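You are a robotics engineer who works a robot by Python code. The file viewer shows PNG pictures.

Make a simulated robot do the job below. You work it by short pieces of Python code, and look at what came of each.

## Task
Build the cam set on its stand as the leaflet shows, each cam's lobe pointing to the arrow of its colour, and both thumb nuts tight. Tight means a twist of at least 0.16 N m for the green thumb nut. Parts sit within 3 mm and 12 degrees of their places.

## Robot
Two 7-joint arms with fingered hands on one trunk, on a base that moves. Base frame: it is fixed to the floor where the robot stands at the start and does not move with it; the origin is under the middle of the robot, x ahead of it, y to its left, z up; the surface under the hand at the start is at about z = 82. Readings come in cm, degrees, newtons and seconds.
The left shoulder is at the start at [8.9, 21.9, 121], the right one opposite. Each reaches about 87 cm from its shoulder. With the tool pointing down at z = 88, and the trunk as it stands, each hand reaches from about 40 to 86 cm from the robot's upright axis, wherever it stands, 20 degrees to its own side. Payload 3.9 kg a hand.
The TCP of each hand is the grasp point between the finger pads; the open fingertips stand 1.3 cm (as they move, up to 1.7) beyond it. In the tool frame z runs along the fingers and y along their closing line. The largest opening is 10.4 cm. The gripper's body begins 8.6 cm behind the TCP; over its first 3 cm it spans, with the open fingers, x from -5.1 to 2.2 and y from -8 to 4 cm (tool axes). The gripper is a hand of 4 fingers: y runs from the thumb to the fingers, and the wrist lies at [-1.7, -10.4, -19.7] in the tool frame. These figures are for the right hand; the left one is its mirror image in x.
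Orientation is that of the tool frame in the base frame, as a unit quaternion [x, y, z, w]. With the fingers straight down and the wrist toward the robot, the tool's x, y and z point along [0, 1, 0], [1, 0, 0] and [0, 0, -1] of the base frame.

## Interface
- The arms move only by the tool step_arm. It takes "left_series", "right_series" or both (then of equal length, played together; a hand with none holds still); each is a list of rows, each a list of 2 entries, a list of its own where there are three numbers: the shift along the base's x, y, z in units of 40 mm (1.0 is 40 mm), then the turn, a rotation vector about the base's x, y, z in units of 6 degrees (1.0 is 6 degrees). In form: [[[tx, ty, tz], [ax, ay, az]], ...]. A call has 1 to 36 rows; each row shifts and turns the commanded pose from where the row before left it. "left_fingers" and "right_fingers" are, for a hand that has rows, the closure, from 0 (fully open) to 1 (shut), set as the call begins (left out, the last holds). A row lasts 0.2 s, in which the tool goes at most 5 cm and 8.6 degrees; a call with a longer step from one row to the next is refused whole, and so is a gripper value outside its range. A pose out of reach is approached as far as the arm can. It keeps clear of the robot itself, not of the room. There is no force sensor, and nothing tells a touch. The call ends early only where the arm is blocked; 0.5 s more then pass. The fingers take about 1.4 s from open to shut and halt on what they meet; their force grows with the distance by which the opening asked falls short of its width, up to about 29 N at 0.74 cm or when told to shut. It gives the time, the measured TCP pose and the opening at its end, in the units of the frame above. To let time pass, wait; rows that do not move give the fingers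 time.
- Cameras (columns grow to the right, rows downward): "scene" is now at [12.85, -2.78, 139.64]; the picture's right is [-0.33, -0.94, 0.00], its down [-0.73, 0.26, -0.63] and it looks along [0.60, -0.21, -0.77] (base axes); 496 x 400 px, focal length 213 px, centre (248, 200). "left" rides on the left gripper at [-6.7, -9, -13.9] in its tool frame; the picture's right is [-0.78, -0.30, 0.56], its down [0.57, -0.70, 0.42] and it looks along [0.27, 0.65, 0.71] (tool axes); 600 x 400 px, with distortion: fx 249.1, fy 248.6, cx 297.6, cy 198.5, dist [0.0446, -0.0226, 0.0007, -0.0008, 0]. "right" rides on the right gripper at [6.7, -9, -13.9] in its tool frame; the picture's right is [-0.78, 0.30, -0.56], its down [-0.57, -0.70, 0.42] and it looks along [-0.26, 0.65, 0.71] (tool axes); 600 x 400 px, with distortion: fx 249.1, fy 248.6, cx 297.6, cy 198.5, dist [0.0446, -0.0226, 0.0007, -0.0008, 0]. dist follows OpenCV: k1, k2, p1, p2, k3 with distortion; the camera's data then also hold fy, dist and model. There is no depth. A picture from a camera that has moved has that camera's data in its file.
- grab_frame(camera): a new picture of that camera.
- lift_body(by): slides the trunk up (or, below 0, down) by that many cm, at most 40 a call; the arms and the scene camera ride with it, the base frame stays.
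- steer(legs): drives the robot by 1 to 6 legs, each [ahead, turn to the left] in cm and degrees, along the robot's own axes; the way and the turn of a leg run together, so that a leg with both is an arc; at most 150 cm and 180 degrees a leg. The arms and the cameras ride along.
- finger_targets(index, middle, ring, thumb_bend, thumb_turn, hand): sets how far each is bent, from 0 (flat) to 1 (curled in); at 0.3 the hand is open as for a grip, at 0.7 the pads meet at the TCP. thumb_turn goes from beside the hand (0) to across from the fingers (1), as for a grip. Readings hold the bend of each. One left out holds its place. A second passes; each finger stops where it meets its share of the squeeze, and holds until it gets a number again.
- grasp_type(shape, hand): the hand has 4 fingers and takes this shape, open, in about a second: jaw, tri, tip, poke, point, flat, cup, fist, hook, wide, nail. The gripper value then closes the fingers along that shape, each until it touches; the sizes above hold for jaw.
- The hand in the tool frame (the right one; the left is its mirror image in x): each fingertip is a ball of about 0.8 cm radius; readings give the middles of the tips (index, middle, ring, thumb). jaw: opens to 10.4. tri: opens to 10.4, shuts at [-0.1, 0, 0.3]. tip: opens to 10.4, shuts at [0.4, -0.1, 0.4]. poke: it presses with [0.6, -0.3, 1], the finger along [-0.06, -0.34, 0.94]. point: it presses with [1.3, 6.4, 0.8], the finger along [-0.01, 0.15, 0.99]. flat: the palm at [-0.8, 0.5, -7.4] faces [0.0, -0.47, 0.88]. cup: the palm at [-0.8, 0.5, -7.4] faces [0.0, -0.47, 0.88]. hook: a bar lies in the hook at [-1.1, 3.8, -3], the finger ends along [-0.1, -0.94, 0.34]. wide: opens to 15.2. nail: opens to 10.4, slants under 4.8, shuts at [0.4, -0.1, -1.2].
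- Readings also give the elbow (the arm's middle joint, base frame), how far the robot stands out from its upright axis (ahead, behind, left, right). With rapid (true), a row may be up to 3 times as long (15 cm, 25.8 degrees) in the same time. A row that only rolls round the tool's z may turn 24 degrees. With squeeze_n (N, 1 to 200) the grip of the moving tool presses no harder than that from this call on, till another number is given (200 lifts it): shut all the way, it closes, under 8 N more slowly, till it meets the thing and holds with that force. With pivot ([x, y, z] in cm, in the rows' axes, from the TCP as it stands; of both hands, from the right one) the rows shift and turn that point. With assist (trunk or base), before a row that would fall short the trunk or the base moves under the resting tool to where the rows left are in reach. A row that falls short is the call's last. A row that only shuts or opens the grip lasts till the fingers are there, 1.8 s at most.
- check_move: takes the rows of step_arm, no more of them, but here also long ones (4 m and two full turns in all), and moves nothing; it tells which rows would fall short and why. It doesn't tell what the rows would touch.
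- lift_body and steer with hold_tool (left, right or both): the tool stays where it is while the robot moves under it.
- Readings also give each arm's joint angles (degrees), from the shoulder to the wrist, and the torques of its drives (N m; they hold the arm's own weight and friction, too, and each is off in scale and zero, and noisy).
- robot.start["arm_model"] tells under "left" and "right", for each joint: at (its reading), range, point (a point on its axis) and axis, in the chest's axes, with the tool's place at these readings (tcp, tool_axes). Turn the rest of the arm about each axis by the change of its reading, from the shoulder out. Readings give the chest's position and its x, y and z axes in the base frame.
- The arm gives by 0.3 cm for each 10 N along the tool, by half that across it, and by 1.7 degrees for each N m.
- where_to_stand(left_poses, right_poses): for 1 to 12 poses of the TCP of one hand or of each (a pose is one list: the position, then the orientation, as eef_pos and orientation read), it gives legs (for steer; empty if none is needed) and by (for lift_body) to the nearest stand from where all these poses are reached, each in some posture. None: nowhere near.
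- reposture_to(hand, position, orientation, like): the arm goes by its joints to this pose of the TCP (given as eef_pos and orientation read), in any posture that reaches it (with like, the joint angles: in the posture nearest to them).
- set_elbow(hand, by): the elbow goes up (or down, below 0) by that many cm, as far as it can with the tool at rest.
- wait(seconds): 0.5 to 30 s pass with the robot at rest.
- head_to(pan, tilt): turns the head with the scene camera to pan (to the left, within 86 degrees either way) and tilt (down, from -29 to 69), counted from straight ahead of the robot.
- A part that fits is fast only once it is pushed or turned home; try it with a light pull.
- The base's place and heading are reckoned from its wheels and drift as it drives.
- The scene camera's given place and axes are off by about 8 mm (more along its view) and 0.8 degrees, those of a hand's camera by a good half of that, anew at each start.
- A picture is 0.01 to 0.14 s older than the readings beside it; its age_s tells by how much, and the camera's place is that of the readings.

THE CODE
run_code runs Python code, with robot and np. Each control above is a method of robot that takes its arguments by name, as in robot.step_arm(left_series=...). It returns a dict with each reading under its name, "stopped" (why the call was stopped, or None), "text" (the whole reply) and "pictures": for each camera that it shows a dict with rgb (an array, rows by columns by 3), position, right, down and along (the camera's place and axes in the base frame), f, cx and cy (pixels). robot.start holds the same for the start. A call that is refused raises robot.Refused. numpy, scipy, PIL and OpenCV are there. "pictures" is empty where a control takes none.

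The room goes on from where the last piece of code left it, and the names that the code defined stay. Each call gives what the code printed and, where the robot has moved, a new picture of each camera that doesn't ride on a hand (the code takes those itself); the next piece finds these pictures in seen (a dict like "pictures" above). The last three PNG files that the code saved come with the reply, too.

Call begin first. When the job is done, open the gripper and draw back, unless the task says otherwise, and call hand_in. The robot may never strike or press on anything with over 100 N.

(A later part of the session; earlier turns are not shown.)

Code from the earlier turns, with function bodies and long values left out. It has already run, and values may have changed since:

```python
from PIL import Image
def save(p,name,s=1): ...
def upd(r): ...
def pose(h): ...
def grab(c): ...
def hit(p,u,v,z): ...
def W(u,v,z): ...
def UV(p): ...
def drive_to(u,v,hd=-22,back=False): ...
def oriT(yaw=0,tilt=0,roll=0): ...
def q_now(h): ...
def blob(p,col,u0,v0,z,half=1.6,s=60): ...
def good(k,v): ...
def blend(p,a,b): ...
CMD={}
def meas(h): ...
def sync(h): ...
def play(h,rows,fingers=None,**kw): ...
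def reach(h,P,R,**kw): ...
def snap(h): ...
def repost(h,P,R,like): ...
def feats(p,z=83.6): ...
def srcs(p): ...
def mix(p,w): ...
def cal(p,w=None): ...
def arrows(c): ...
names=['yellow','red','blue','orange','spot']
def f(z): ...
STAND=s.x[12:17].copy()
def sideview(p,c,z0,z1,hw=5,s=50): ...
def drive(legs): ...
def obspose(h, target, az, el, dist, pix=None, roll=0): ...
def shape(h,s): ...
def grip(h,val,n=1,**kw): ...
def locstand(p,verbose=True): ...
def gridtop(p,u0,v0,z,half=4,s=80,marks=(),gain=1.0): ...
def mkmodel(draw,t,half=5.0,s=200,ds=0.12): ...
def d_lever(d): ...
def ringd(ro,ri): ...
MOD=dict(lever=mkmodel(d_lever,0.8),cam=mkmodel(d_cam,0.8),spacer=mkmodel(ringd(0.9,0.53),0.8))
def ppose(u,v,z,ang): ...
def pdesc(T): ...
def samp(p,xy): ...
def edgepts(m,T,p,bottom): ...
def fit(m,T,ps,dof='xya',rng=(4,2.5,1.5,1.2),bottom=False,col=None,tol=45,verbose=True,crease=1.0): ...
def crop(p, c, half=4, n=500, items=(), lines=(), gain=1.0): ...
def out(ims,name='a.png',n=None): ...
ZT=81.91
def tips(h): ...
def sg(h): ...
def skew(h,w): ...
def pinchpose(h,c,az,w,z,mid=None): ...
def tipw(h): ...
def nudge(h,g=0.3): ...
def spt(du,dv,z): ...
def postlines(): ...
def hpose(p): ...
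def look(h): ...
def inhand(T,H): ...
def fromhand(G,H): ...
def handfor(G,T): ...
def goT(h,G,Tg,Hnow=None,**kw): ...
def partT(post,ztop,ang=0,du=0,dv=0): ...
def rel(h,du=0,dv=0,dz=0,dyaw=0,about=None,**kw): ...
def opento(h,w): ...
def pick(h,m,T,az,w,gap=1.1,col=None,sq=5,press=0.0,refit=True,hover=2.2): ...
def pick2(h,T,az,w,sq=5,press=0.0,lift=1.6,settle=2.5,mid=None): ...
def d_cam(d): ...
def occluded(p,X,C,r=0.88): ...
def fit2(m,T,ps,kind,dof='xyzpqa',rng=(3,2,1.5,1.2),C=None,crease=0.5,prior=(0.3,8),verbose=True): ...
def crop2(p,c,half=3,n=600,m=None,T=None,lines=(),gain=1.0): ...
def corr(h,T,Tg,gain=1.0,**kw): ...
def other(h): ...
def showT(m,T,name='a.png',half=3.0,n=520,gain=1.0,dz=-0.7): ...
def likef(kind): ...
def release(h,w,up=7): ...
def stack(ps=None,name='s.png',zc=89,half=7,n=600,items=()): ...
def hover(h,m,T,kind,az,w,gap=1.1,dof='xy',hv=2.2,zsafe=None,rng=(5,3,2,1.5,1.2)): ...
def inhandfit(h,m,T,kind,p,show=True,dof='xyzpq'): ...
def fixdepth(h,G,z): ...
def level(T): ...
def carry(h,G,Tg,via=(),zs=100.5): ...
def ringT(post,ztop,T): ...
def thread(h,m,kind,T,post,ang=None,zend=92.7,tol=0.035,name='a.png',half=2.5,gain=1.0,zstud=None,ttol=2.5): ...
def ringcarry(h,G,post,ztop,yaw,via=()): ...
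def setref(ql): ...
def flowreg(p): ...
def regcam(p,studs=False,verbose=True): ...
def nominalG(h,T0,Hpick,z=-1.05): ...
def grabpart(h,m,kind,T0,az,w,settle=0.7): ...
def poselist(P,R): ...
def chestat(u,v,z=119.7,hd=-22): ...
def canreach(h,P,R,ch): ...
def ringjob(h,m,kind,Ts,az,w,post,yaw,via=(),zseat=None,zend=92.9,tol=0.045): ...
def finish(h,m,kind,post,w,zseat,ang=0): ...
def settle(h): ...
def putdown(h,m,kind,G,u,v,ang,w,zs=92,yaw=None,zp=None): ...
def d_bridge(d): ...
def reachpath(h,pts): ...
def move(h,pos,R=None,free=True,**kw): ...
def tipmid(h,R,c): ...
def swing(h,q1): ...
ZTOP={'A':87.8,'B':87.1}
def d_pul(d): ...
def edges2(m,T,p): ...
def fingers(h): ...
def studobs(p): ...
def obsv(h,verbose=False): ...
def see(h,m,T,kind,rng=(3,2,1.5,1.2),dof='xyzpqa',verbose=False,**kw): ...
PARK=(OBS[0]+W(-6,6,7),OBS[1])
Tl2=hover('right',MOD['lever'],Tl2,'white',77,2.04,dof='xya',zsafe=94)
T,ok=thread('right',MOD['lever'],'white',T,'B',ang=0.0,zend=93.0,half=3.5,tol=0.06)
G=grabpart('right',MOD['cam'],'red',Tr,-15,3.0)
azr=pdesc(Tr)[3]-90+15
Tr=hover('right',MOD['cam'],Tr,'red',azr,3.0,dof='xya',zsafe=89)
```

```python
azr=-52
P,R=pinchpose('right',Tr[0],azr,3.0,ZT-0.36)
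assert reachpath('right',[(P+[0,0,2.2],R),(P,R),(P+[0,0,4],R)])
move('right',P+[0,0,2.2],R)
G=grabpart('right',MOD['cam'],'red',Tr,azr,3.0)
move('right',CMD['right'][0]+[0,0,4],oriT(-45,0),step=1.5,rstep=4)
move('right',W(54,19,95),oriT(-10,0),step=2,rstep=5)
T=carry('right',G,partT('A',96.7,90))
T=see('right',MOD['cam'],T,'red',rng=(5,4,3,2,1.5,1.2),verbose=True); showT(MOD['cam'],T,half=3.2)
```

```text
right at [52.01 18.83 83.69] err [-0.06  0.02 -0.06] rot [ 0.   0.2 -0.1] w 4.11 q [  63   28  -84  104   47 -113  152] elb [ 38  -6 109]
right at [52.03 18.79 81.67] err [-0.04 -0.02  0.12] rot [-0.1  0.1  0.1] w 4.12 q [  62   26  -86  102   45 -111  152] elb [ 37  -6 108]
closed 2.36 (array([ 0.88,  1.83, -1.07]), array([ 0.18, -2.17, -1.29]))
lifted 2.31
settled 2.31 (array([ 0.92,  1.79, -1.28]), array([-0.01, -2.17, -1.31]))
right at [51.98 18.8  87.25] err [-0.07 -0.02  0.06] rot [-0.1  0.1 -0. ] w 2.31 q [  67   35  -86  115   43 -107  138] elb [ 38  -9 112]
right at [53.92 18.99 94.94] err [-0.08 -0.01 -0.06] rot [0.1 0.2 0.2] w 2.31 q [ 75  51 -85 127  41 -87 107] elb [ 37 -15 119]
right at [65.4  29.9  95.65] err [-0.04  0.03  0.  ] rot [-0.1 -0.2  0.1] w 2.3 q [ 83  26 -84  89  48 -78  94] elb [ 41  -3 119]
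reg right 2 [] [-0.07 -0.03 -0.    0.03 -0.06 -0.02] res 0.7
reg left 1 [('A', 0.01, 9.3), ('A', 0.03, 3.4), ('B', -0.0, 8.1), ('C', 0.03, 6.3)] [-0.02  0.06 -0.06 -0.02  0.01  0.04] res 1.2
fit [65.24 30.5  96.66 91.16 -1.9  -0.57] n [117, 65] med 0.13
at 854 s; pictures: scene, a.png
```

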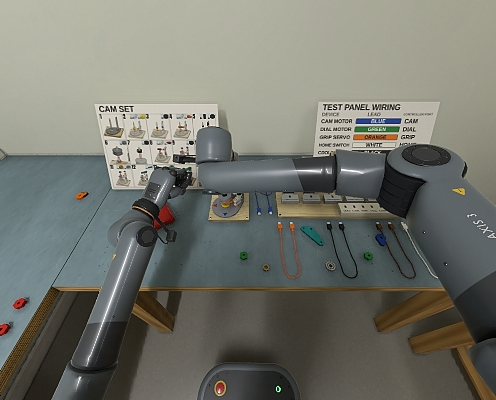

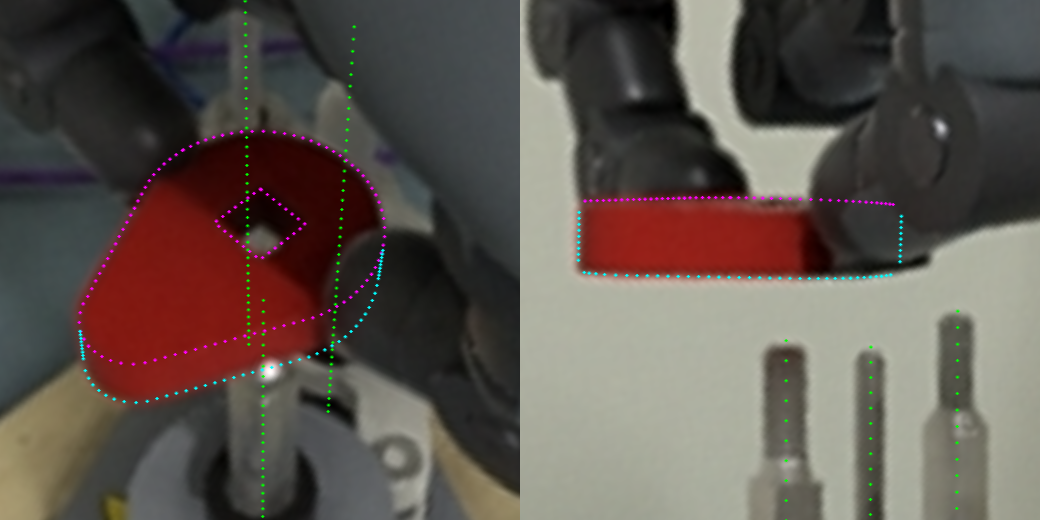

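```python
T,ok=thread('right',MOD['cam'],'red',T,'A',ang=90,zend=93.4,half=3.0)
if ok: finish('right',MOD['cam'],'red','A',3.0,91.0,90)
```

```text
fit [65.39 30.34 96.05 89.68 -0.07 -0.08] n [118, 64] med 0.11
fit [65.25 30.37 96.04 91.56  0.24 -0.17] n [115, 67] med 0.13
fit [65.3  30.34 94.41 91.21  0.11 -0.37] n [110, 60] med 0.16
fit [65.33 30.34 93.66 90.23  0.14 -1.53] n [101, 56] med 0.21
ok True w 2.31
opened 3.75
seat fit [65.31 30.37 90.98 90.4   0.    0.  ] n [104, 172] med 0.28
at 862 s; pictures: scene, a.png, s.png
```

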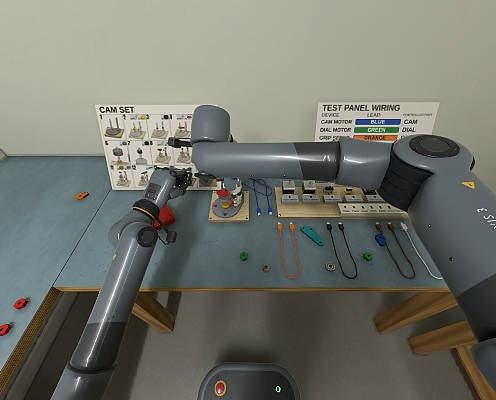

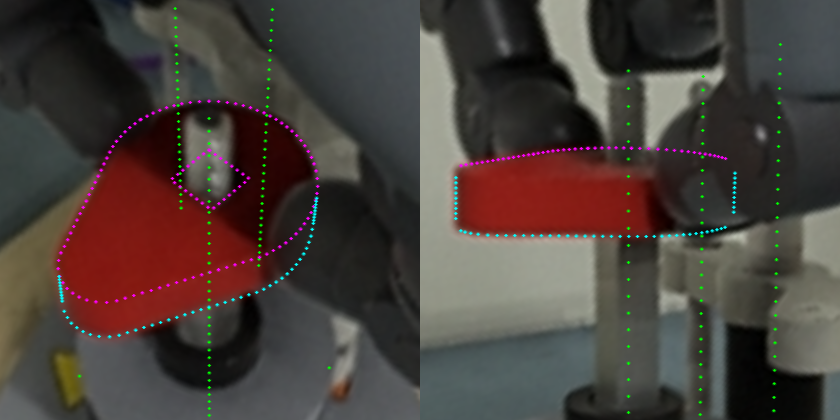

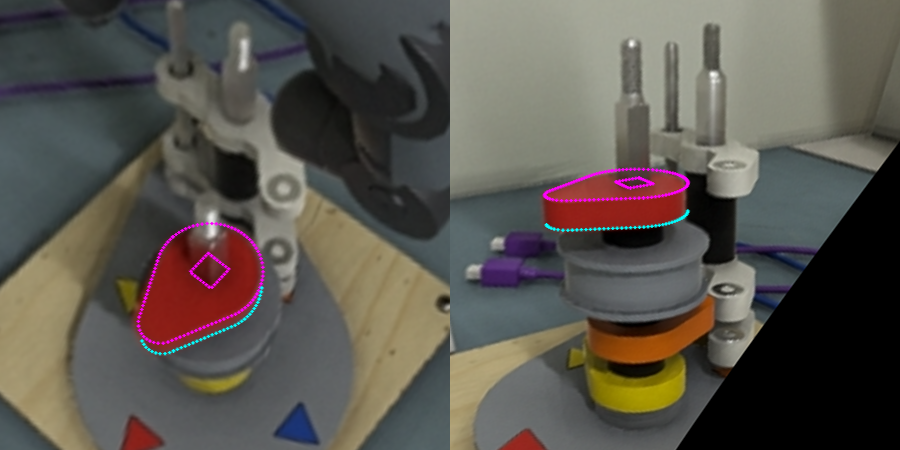

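```python
ZTOP.update(A=91.0,B=91.03)
pts=[(W(58,6,102),oriT(5,0)),(W(55,-25,99),oriT(-10,0))]
assert reachpath('right',pts)
for P,R_ in pts: move('right',P,R_)
Ts=hover('right',MOD['spacer'],ppose(54.3,-42.45,ZT+0.7,0),'black',-5,1.8,zsafe=95,rng=(8,5,3,2,1.5,1.2))
```

```text
right at [ 58.04   6.01 101.96] err [ 0.04  0.01 -0.04] rot [-0.1 -0.  -0.1] w 3.77 q [ 71  80 -74 132  54 -64  73] elb [ 27 -25 124]
right at [ 54.99 -24.95  99.04] err [-0.01  0.05  0.04] rot [ 0.2 -0.1  0.2] w 3.77 q [ 55 114 -76 122  69 -34  50] elb [ 11 -27 130]
right at [ 54.23 -43.05  83.74] err [ 0.04 -0.14 -0.01] rot [ 0.1  0.2 -0.1] w 2.89 q [ 41  96 -82  84  77 -15  38] elb [ 17 -29 122]
fit [ 54.21 -42.62  82.61   0.     0.     0.  ] n [125] med 0.23
at 872 s; pictures: scene, a.png
```

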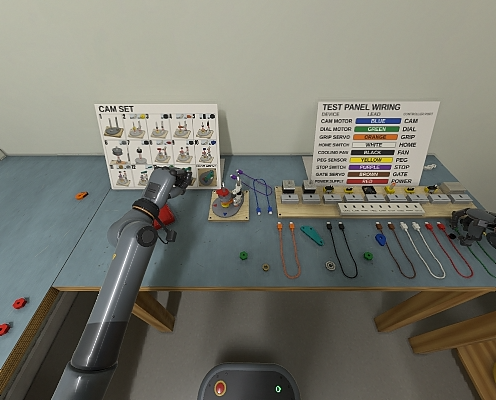

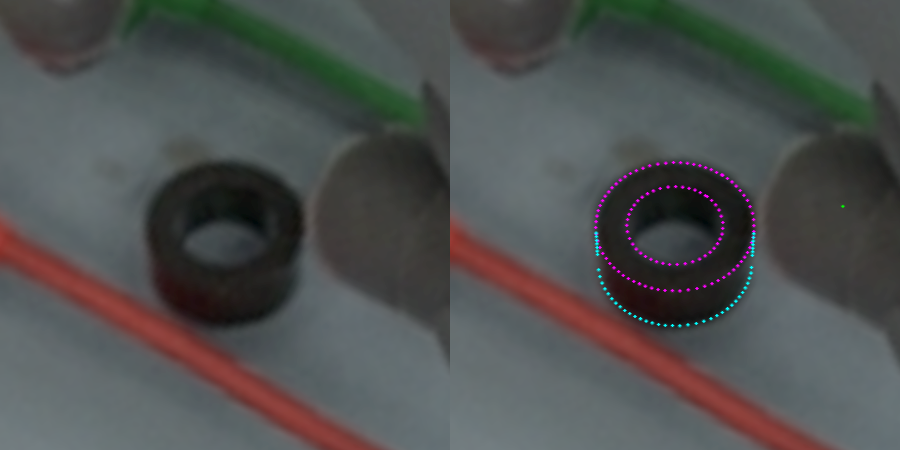

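```python
def elbow(h,by):
    r=upd(robot.set_elbow(hand=h,by=by)); print('elbow',UV(r[h+'_elbow']).round(),q_now(h).round(),'err',UV(meas(h)[0]-CMD[h][0]))
    nudge(h,0.5)
rel('right',dz=3,quiet=True,free=True); elbow('right',-16); rel('right',dz=-3,step=1,quiet=True,free=True)
p=look('right');p['own']=1; Ts=fit2(MOD['spacer'],Ts,[p],'black','xy',C=fingers('right'),prior=(1,20))
VIA2=[(W(54,-22,99),oriT(-5,0)),(W(56,4,100),oriT(15,0))]
T,ok=ringjob('right',MOD['spacer'],'black',Ts,-5,1.8,'A',45,VIA2,91.8,zend=92.8)
```

```text
elbow [ 11. -27. 108.] [ -4.  67.   3.  84.  58. -51.  16.] err [-0.19  0.04  0.06]
fit [ 54.25 -42.6   82.61   0.     0.     0.  ] n [130] med 0.26
right at [ 54.1  -43.03  81.6 ] err [-0.04  0.04  0.05] rot [-0.  0. -0.] w 2.88 q [ -1  62  -2  77  56 -46  13] elb [ 12 -26 107]
closed 1.91 (array([ 0.76,  1.48, -1.24]), array([ 0.07, -1.91, -1.27]))
lifted 1.25
settled 1.25 (array([ 0.84,  1.17, -1.2 ]), array([ 0.03, -1.72, -1.37]))
right at [65.84 30.12 95.61] err [ 0.01 -0.12  0.11] rot [-0.   0.1 -0.2] w 1.24 q [ 60  24 -54  88  50 -66  22] elb [ 38  -5 109]
fit [65.22 30.31 96.64 65.15  1.23 -1.77] n [105, 58] med 0.2
fit [65.35 30.48 95.89 65.17 -0.36  0.82] n [99, 37] med 0.18
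fit [65.35 30.25 96.01 65.17 -0.4   0.22] n [103, 37] med 0.15
fit [65.2  30.42 94.36 65.17 -0.    0.  ] n [105, 58] med 0.26
fit [65.32 30.34 94.26 65.17 -0.    0.  ] n [107, 57] med 0.21
fit [65.37 30.43 93.51 65.17  1.25  0.13] n [87, 54] med 0.16
ok True w 1.24
opened 2.59
seat fit [65.31 30.37 91.67  0.4   0.    0.  ] n [106, 62] med 0.24
at 903 s; pictures: scene, a.png, s.png
```

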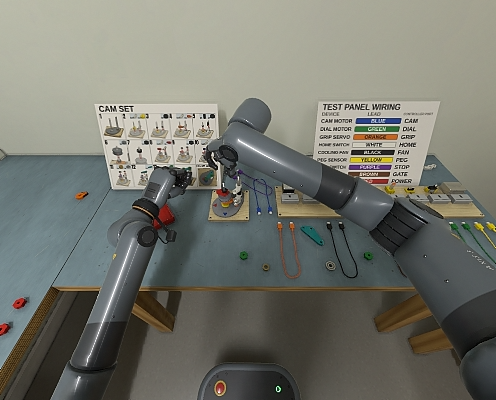

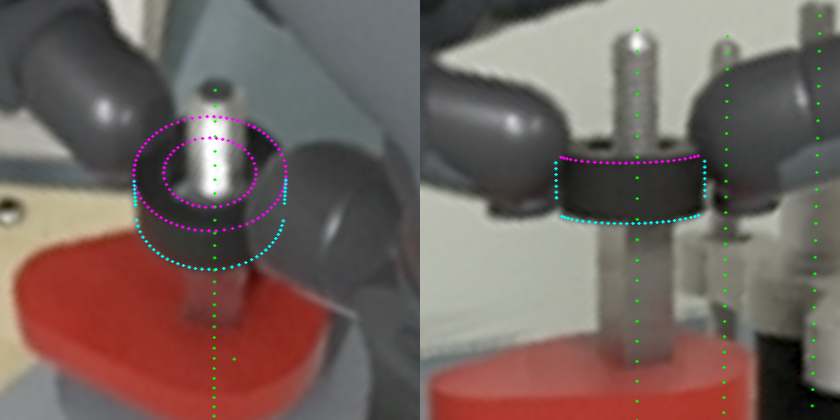

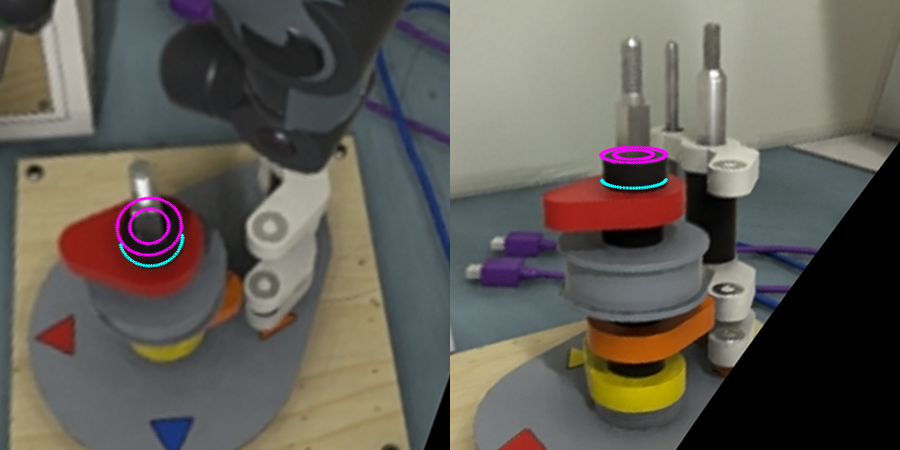

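```python
pts=[(W(58,6,102),oriT(10,0)),(W(52,-30,99),oriT(-10,0)),(W(48,-48,97),oriT(-18,0))]
assert reachpath('right',pts)
for P,R_ in pts: move('right',P,R_)
pa=look('right'); save(pa,'right.png',1.5)
Ts=hover('right',MOD['spacer'],ppose(46.9,-54.9,ZT+0.7,0),'black',-3,1.8,zsafe=93,rng=(10,7,5,3,2,1.5,1.2))
```

```text
right at [ 58.03   6.06 102.08] err [0.03 0.06 0.08] rot [ 0.  -0.2  0.2] w 2.59 q [ 36  58 -33 128  45 -84  50] elb [ 26 -22 109]
right at [ 51.94 -30.03  99.02] err [-0.06 -0.03  0.02] rot [ 0.4 -0.4  0.4] w 2.59 q [-17  70  22 115  61 -67  22] elb [  7 -28 111]
right at [ 48.04 -48.    96.93] err [ 0.04 -0.   -0.07] rot [ 0.1 -0.4  0.2] w 2.59 q [-14  71  26  86  70 -63   1] elb [  8 -28 111]
right at [ 46.84 -55.33  83.74] err [ 0.03  0.04 -0.01] rot [-0.1 -0.2 -0. ] w 3.0 q [  4  64  13  54  73 -52 -23] elb [ 14 -27 108]
fit [ 46.76 -54.58  82.61   0.     0.     0.  ] n [115] med 0.16
at 915 s; pictures: scene, right.png, a.png
```

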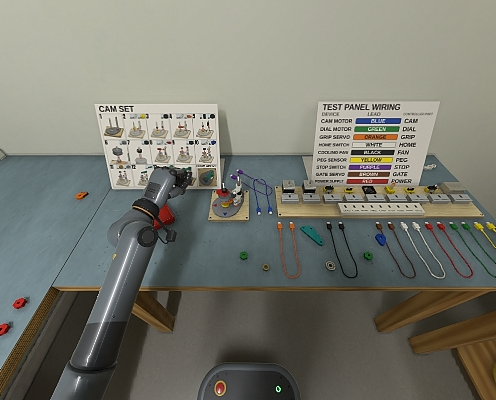

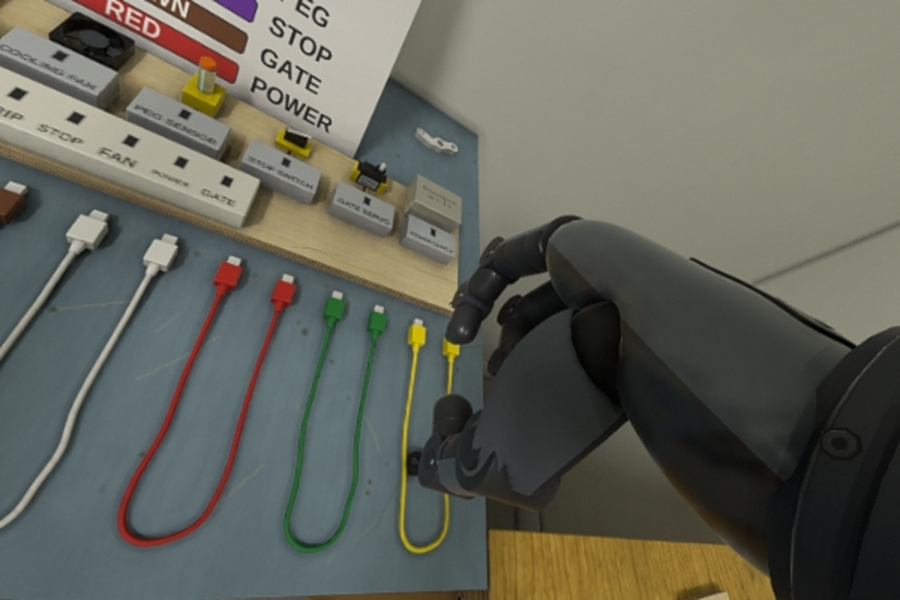

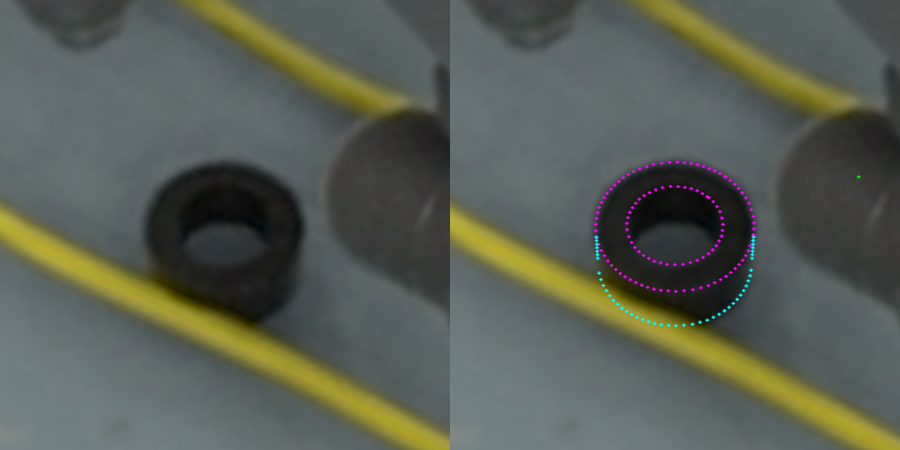

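```python
print('lev4',UV(hit(pa,437/1.5,141/1.5,82.7)),'table corner',UV(hit(pa,478/1.5,136/1.5,ZT)),'front corner',UV(hit(pa,486/1.5,591/1.5,ZT)),'card BR',UV(hit(pa,353/1.5,160/1.5,83.3)),'bench',UV(hit(pa,490/1.5,531/1.5,ZT)),UV(hit(pa,725/1.5,545/1.5,ZT)))
ZTOP['A']=91.75
T,ok=ringjob('right',MOD['spacer'],'black',Ts,-3,1.8,'B',50,VIA2,91.8,zend=93.1)
```

```text
lev4 [ 88.39 -54.07  82.7 ] table corner [ 97.3  -62.06  81.91] front corner [ 38.41 -61.97  81.91] card BR [ 75.62 -43.65  83.3 ] bench [ 42.36 -62.53  81.91] [  42.51 -102.36   81.91]
right at [ 46.62 -55.11  81.61] err [-0.04 -0.06  0.06] rot [-0.1 -0.1 -0. ] w 3.0 q [  5  62  12  52  73 -51 -25] elb [ 15 -26 107]
closed 1.19 (array([ 0.89,  1.14, -1.17]), array([ 0.09, -1.62, -1.36]))
lifted 1.19
settled 1.19 (array([ 0.89,  1.14, -1.17]), array([ 0.  , -1.66, -1.27]))
right at [68.65 25.59 95.4 ] err [ 0.02 -0.09 -0.1 ] rot [ 0.2 -0.3 -0. ] w 1.2 q [ 59  27 -50  84  58 -64   7] elb [ 37  -7 110]
fit [68.03 25.72 96.47 68.32  0.37 -2.49] n [109, 55] med 0.17
fit [68.03 25.83 96.04 68.34  0.44  0.72] n [111, 57] med 0.19
fit [68.2  25.71 95.85 68.34 -0.56 -0.46] n [109, 44] med 0.14
fit [68.1  25.88 94.33 68.34  0.    0.  ] n [108, 55] med 0.23
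fit [68.14 25.84 94.33 68.34  0.    0.  ] n [102, 56] med 0.23
fit [68.12 25.73 94.31 68.34  0.    0.  ] n [103, 51] med 0.21
fit [68.13 25.77 93.58 68.14 -2.48  6.32] n [86, 56] med 0.14
ok True w 1.21
opened 2.61
seat fit [68.1  25.79 91.81  0.4   0.    0.  ] n [117, 65] med 0.41
at 942 s; pictures: scene, a.png, s.png
```

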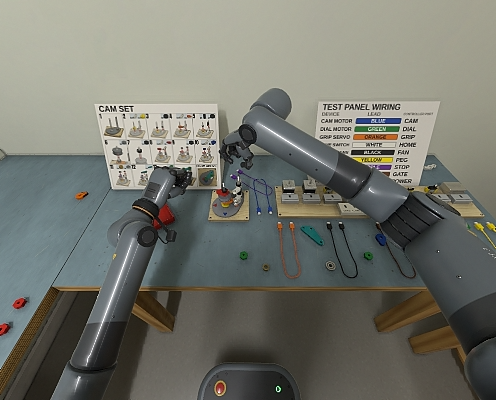

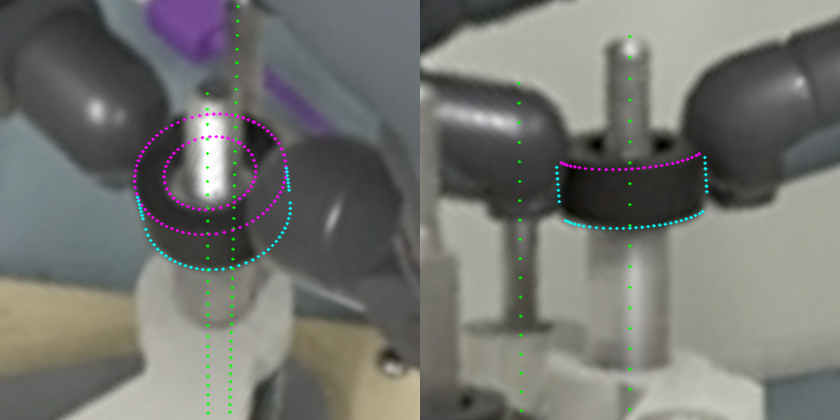

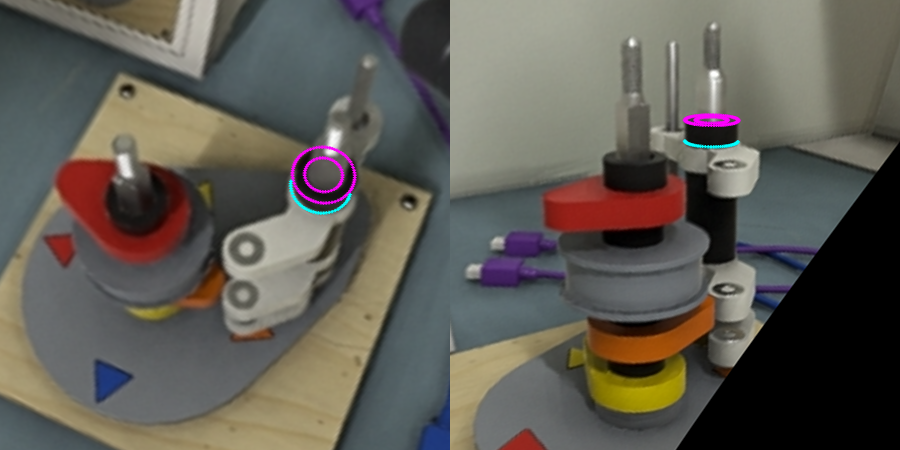

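```python
ZTOP['B']=91.8
move('right',W(56,0,100),oriT(60,0),quiet=True)
Tbl=hover('right',MOD['cam'],ppose(53.6,-19.35,ZT+0.8,176),'blue',86,3.0,dof='xya',zsafe=95,rng=(8,5,3,2,1.5,1.2))
Image.fromarray(gridtop(look('right'),53.6,-19.35,82.1,4,70)).save('b.png')
```

```text
right at [ 54.12 -19.32  83.72] err [ 0.05  0.1  -0.03] rot [ 0.1 -0.1  0. ] w 4.19 q [ 15  65 -15  85 101 -77 -73] elb [ 18 -26 108]
fit [ 53.44 -19.48  82.71 171.71   0.     0.  ] n [161] med 0.2
at 950 s; pictures: scene, a.png, b.png
```

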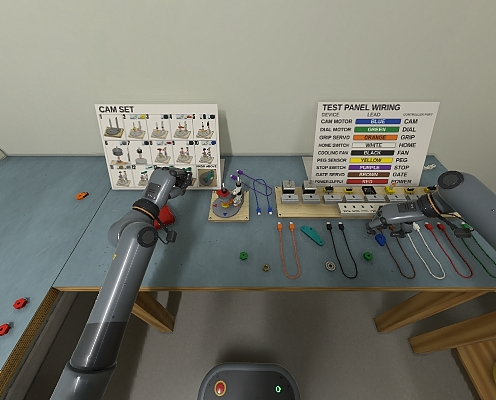

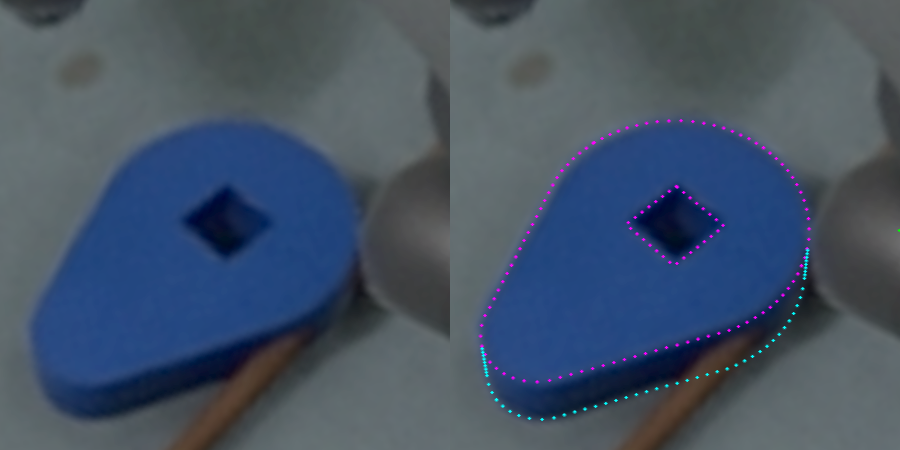

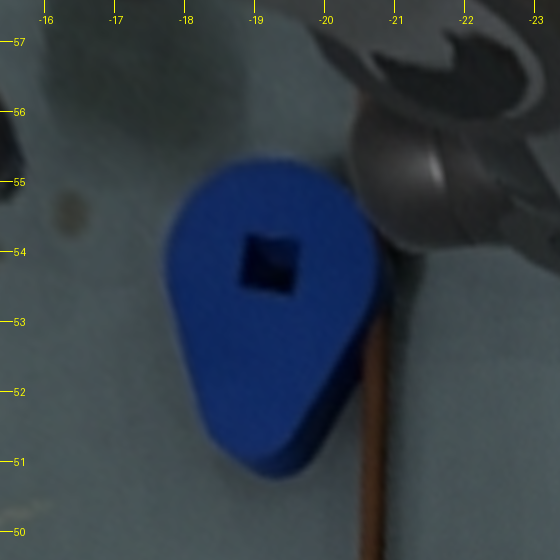

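```python
G=grabpart('right',MOD['cam'],'blue',Tbl,86,3.0)
p=look('right'); T=fromhand(G,hpose(p))
out([crop2(p,T[0],5,500,MOD['cam'],T,gain=1.3)])
```

```text
right at [ 53.91 -19.58  81.54] err [ 0.01 -0.04 -0.01] rot [ 0.1  0.  -0. ] w 4.18 q [ 15  63 -16  83 100 -76 -75] elb [ 19 -25 108]
closed 2.81 (array([ 0.89,  1.84, -1.18]), array([-0.01, -2.43, -1.25]))
lifted 2.45
settled 2.44 (array([ 0.93,  1.83, -1.18]), array([-0.04, -2.05, -1.29]))
at 955 s; pictures: scene, a.png
```

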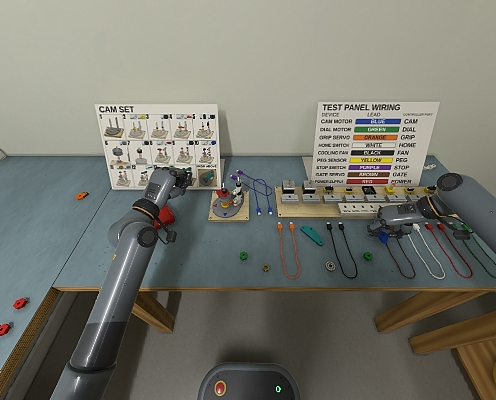

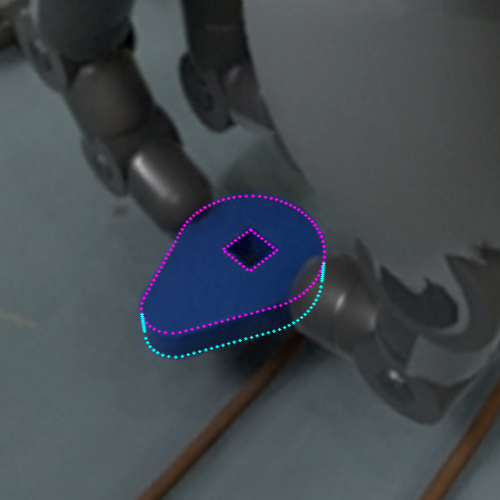

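```python
T=carry('right',G,partT('A',96.7,180),via=[(W(56,6,99),oriT(75,0))])
T=see('right',MOD['cam'],T,'blue',rng=(5,4,3,2,1.5,1.2),verbose=True)
T,ok=thread('right',MOD['cam'],'blue',T,'A',ang=180,zend=92.9,half=3.0)
if ok: finish('right',MOD['cam'],'blue','A',3.0,92.55,180)
```

```text
right at [65.93 30.27 95.55] err [ 0.14 -0.15 -0.1 ] rot [-0.1  0.2 -0.3] w 2.42 q [ 66  20 -48  71  80 -70 -31] elb [ 39  -2 111]
reg right 1 [] [-0.05 -0.17  0.01  0.06 -0.03  0.03] res 1.7
reg left 1 [('A', -0.02, 6.2), ('B', -0.03, 6.8), ('C', 0.02, 3.9)] [ 0.02  0.05 -0.07 -0.05 -0.02  0.02] res 1.7
fit [  65.29   30.3    96.64 -178.36   -0.18   -2.02] n [133, 60] med 0.18
fit [  65.39   30.45   96.15 -179.66   -0.56   -0.4 ] n [134, 56] med 0.14
fit [  65.27   30.32   96.04 -179.55    0.19    0.26] n [135, 54] med 0.17
fit [  65.26   30.37   94.38 -179.7    -0.36   -0.63] n [118, 52] med 0.17
fit [  65.32   30.36   94.47 -179.73   -0.33    0.17] n [119, 44] med 0.17
fit [  65.33   30.35   93.61 -179.78   -0.44   -0.33] n [122, 50] med 0.17
ok True w 2.42
opened 3.81
seat fit [  65.31   30.37   92.51 -179.6     0.      0.  ] n [133, 75] med 0.18
at 972 s; pictures: scene, a.png, s.png
```

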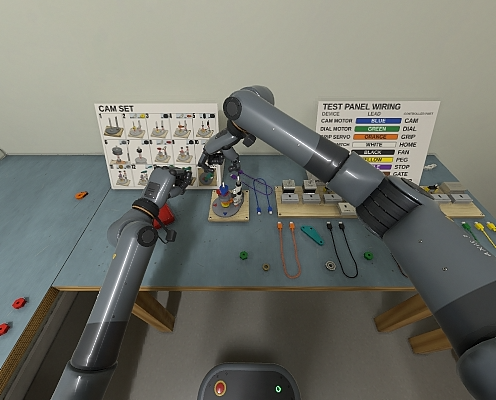

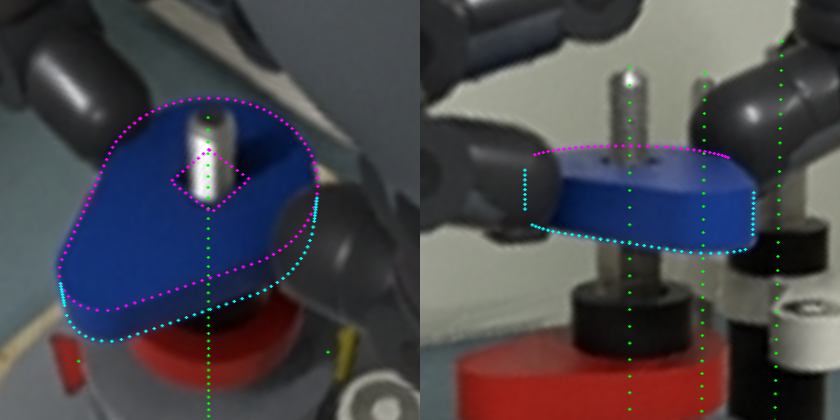

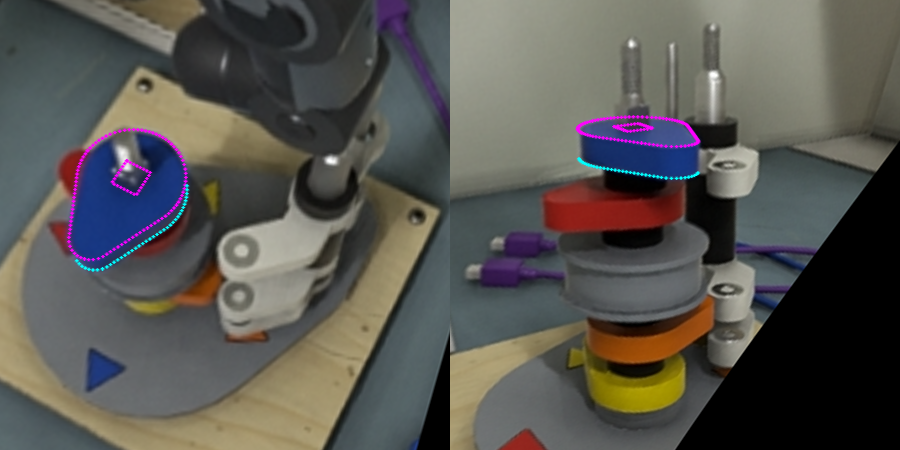

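```python
ZTOP['A']=92.55
move('right',W(56,8,106),oriT(25,8))
move('left',*PARK,quiet=True)
pts=[(W(54,42,107),oriT(-25,30))]
if reachpath('left',pts): move('left',*pts[0])
r=upd(robot.lift_body(by=10)); sync('left');sync('right'); print(UV(pose('left')[0]),UV(pose('right')[0]),r['stands out'])
r=upd(robot.head_to(pan=-42,tilt=52)); ps=grab('scene'); save(ps,'scene.png',2)
r=upd(robot.head_to(pan=-80,tilt=55)); ps2=grab('scene'); save(ps2,'scene2.png',2)
r=upd(robot.head_to(pan=-10,tilt=50))
```

```text
right at [ 55.92   7.97 106.09] err [-0.08 -0.03  0.09] rot [ 0.1 -0.1  0.3] w 3.81 q [ 32  63 -26 136  52 -74  39] elb [ 24 -24 110]
left at [ 54.08  41.85 106.99] err [ 0.08 -0.15 -0.01] rot [-0.1  0.1  0.1] w 0.01 q [-12  82  -1 144  30 -33  52] elb [ 10  73 116]
[ 54.13  41.97 116.95] [ 55.94   8.02 116.07] [58.3, 24.1, 58.3, 53.5]
at 985 s; pictures: scene, scene.png, scene2.png
```

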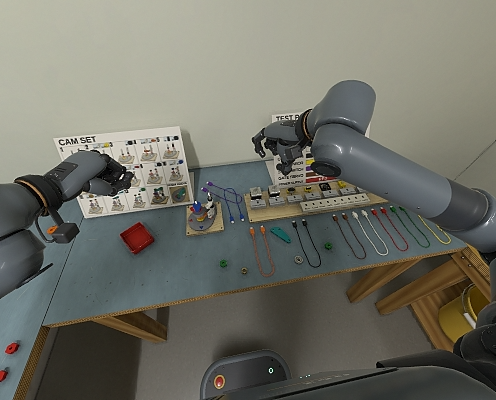

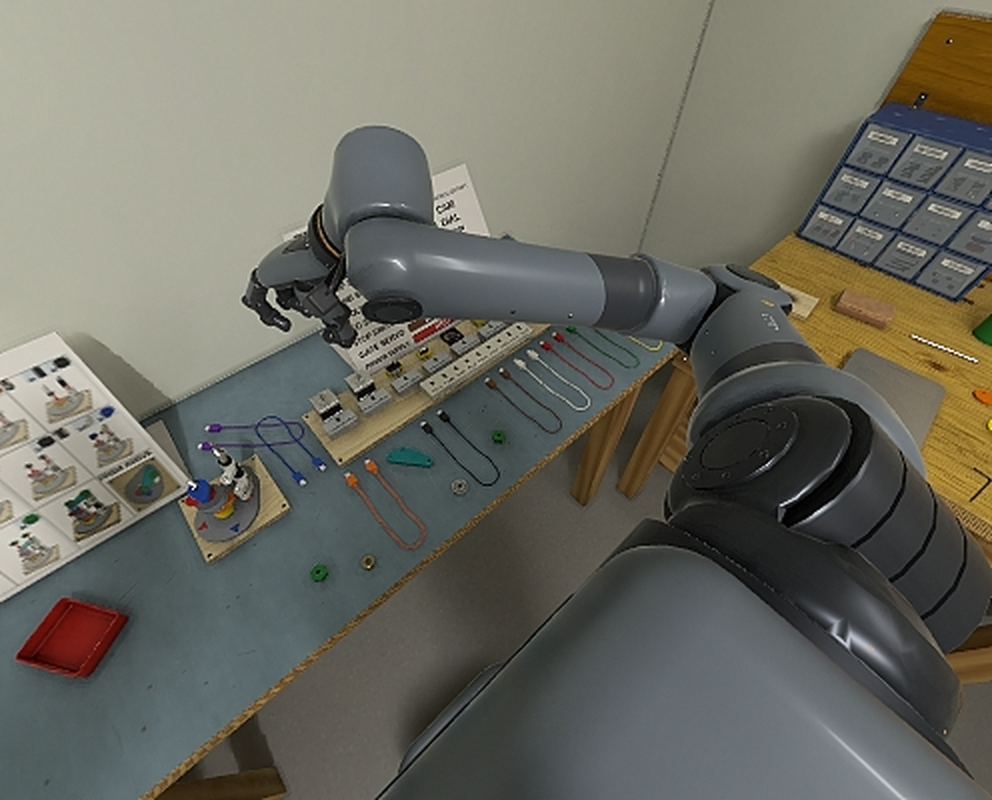

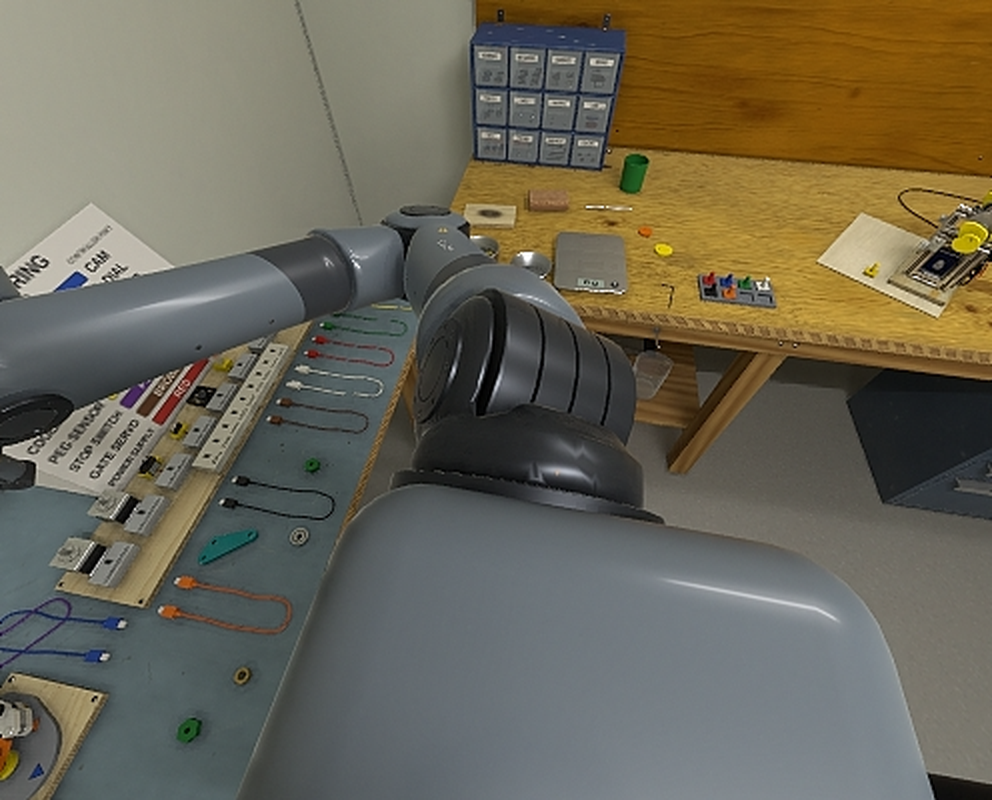

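```python
print('leg',UV(hit(ps,582/2,502/2,0)),UV(hit(ps,628/2,495/2,0)))
r=drive_to(8,-13); sync('left');sync('right')
if r['stopped'] is None: drive([[9,0]])
r=upd(robot.head_to(pan=-25,tilt=45))
```

```text
leg [ 42.69 -53.35   0.  ] [ 32.79 -68.44   0.  ]
[[0, -81.72224188437389], [35.420794093808055, 0], [0, 81.92224188437388]]
None [  1.86 -15.1  -22.8 ] [  7.38 -13.3    0.  ]
drive None [ 16.28 -13.16   0.  ] -22.8
at 997 s; pictures: scene
```

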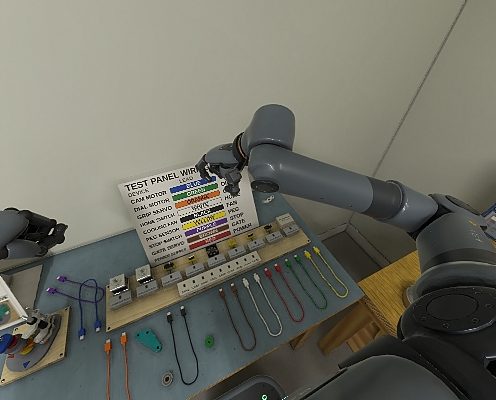

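```python
assert reach('right',W(70,-56,115),oriT(-5,8)); move('right',W(70,-56,115),oriT(-5,8))
r=upd(robot.lift_body(by=-10)); sync('left');sync('right')
R=oriT(-5,0);P=W(82,-57,97)
assert reach('right',P,R); move('right',P,R)
pa=look('right'); save(pa,'right.png',1.5)
Image.fromarray(gridtop(pa,88,-53,82.7,9,45)).save('a.png')
```

```text
right at [ 69.95 -56.12 114.97] err [-0.05 -0.12 -0.03] rot [ 0.1  0.  -0.2] w 3.81 q [ -4  72  13 123  55 -68  33] elb [ 24 -63 121]
right at [ 82.12 -57.12  97.03] err [ 0.12 -0.12  0.03] rot [-0.2  0.1  0.3] w 3.81 q [ 31  63 -21  90  54 -66  24] elb [ 37 -60 110]
at 1003 s; pictures: scene, right.png, a.png
```

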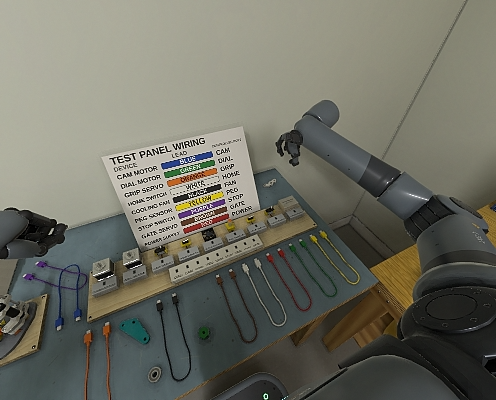

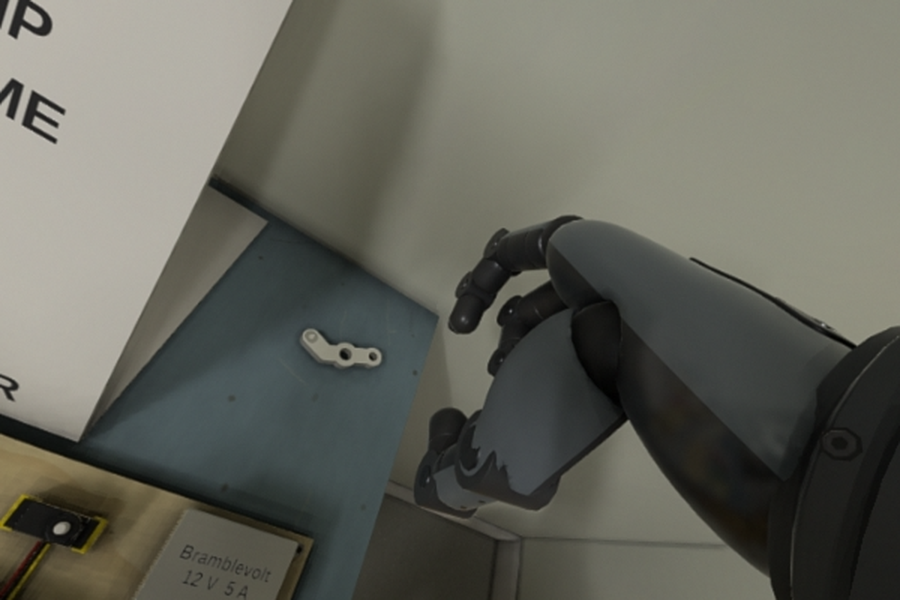

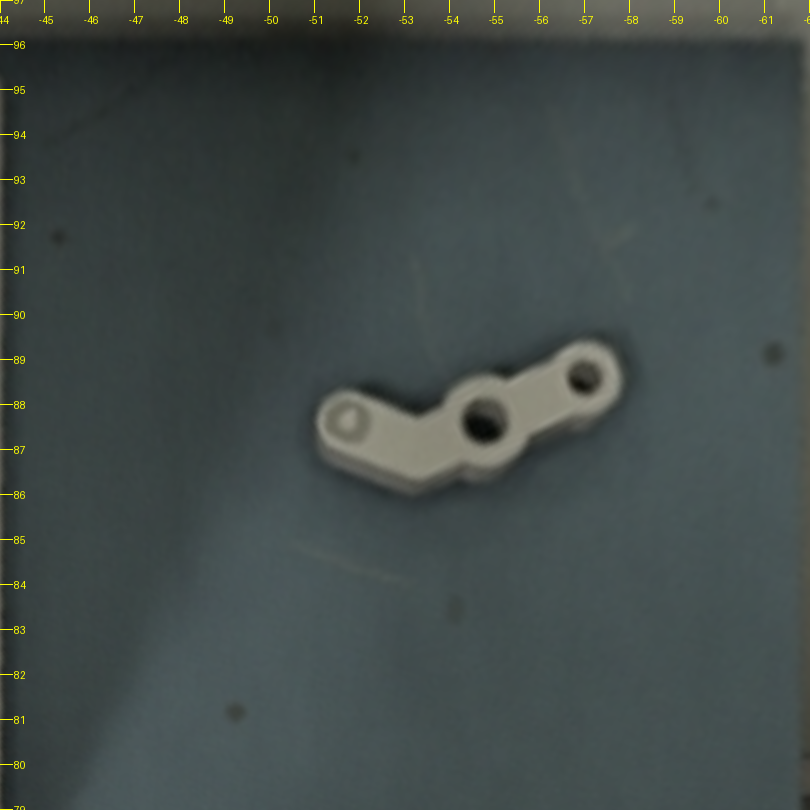

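```python
Tl4=fit2(MOD['lever'],ppose(87.63,-54.8,ZT+0.8,-67),[pa],'white','xya',prior=(1,20))
Tl4=hover('right',MOD['lever'],Tl4,'white',23,2.04,dof='xya',zsafe=93)
G=grabpart('right',MOD['lever'],'white',Tl4,23,2.04)
P=CMD['right'][0]
pts=[(P+[0,0,10],CMD['right'][1]),(W(68,-52,95),oriT(10,0)),(W(58,-28,93),oriT(35,0)),(W(55,-15,87),oriT(55,0))]
assert reachpath('right',pts)
for P,R_ in pts: move('right',P,R_,step=2.5,rstep=5)
Tl4=putdown('right',MOD['lever'],'white',G,54.5,-14.5,-20,2.04,zs=86)
```

```text
fit [ 87.64 -54.79  82.71 -66.74   0.     0.  ] n [247] med 0.12
right at [ 87.85 -55.18  83.71] err [ 0.07  0.06 -0.04] rot [-0.2 -0.   0.1] w 3.15 q [ 41  46 -30  59  59 -50  -4] elb [ 43 -53 107]
fit [ 87.64 -54.77  82.71 -66.64   0.     0.  ] n [219] med 0.12
right at [ 87.8  -55.12  81.59] err [0.03 0.1  0.04] rot [0.4 0.1 0.1] w 3.19 q [ 41  44 -30  55  60 -48  -6] elb [ 43 -52 106]
closed 1.48 (array([ 0.84,  1.33, -1.15]), array([ 0.01, -1.76, -1.29]))
lifted 1.44
settled 1.44 (array([ 0.79,  1.27, -1.08]), array([ 0.01, -1.76, -1.29]))
right at [ 87.79 -55.32  93.18] err [ 0.04 -0.11  0.03] rot [0.1 0.1 0. ] w 1.44 q [ 43  53 -27  69  62 -60   1] elb [ 43 -55 110]
right at [ 68.01 -51.89  94.92] err [ 0.01  0.11 -0.08] rot [0.3 0.  0.1] w 1.44 q [ -6  75   0 122  62 -58  22] elb [ 24 -64 112]
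right at [ 57.89 -28.06  93.08] err [-0.11 -0.06  0.08] rot [-0.1 -0.1 -0.5] w 1.41 q [ -5  16 -17 144  21 -96  -3] elb [ 23 -43  92]
right at [ 55.07 -15.03  86.94] err [ 0.07 -0.03 -0.06] rot [-0.   0.   0.2] w 1.41 q [ -3  15 -38 134  18 -86  -9] elb [ 24 -41  91]
right at [ 54.94 -14.55  82.64] err [-0.05 -0.01 -0.02] rot [ 0.   0.1 -0.1] w 1.41 q [ -5  16 -40 130  17 -78 -10] elb [ 22 -42  91]
fit [ 54.39 -14.5   82.71 -15.96   0.     0.  ] n [174] med 0.09
at 1028 s; pictures: scene, a.png
```

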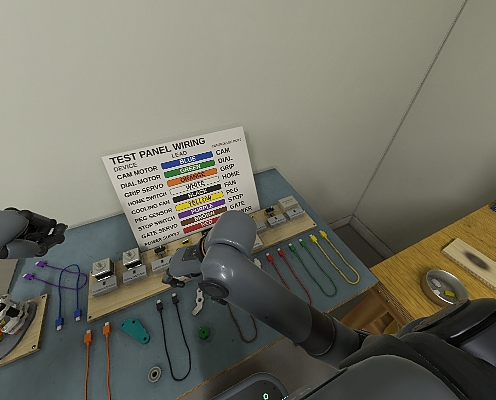

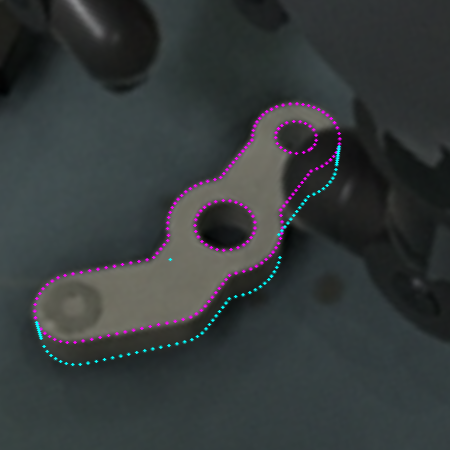

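```python
assert reach('right',W(68,-22,104),oriT(35,8)); move('right',W(68,-22,104),oriT(35,8))
r=upd(robot.lift_body(by=10)); drive([[-13.3,0]])
r=drive_to(3,22); sync('left');sync('right')
r=upd(robot.lift_body(by=-10)); sync('left');sync('right')
r=upd(robot.head_to(pan=0,tilt=48)); print(UV(pose('left')[0]),UV(pose('right')[0]),r['chest position'])
def locwide(p):
    X=arrows(STAND); d=[]
    for i in (1,2):
        u,v,_=UV(X[i]); b=blob(p,names[i],u+(0,-1)[i-1],v+(1,0)[i-1],STAND[2],half=2.2)
        if b: d.append((names[i],UV(b[0]-X[i])[:2].round(2),round(b[1],2)))
    print(d)
pr=look('right'); pl=look('left'); locwide(pr); locwide(pl)
out([gridtop(p,65.3,30.4,83.95,8,35) for p in (pr,pl)])
```

```text
right at [ 67.99 -22.17 104.07] err [-0.01 -0.17  0.07] rot [-0.1 -0.   0. ] w 2.97 q [  24   15  -16  131   28 -100    7] elb [ 38 -41  95]
drive None [  3.22 -13.07   0.  ] -22.8
[[0, 91.15756905365765], [35.066270397958085, 0], [0, -90.35756905365764]]
None [ 10.61  18.92 -21.6 ] [ 2.75 21.52  0.  ]
[ 53.61  42.34 106.97] [ 54.63  13.97 104.04] [10.83, 19.14, 119.93]
[('red', array([ 0.08, -0.47]), np.float64(0.8)), ('blue', array([ 0.04, -0.41]), np.float64(0.78))]
[('red', array([ 0.07, -0.54]), np.float64(0.79)), ('blue', array([ 0.  , -0.52]), np.float64(0.8))]
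at 1047 s; pictures: scene, a.png
```

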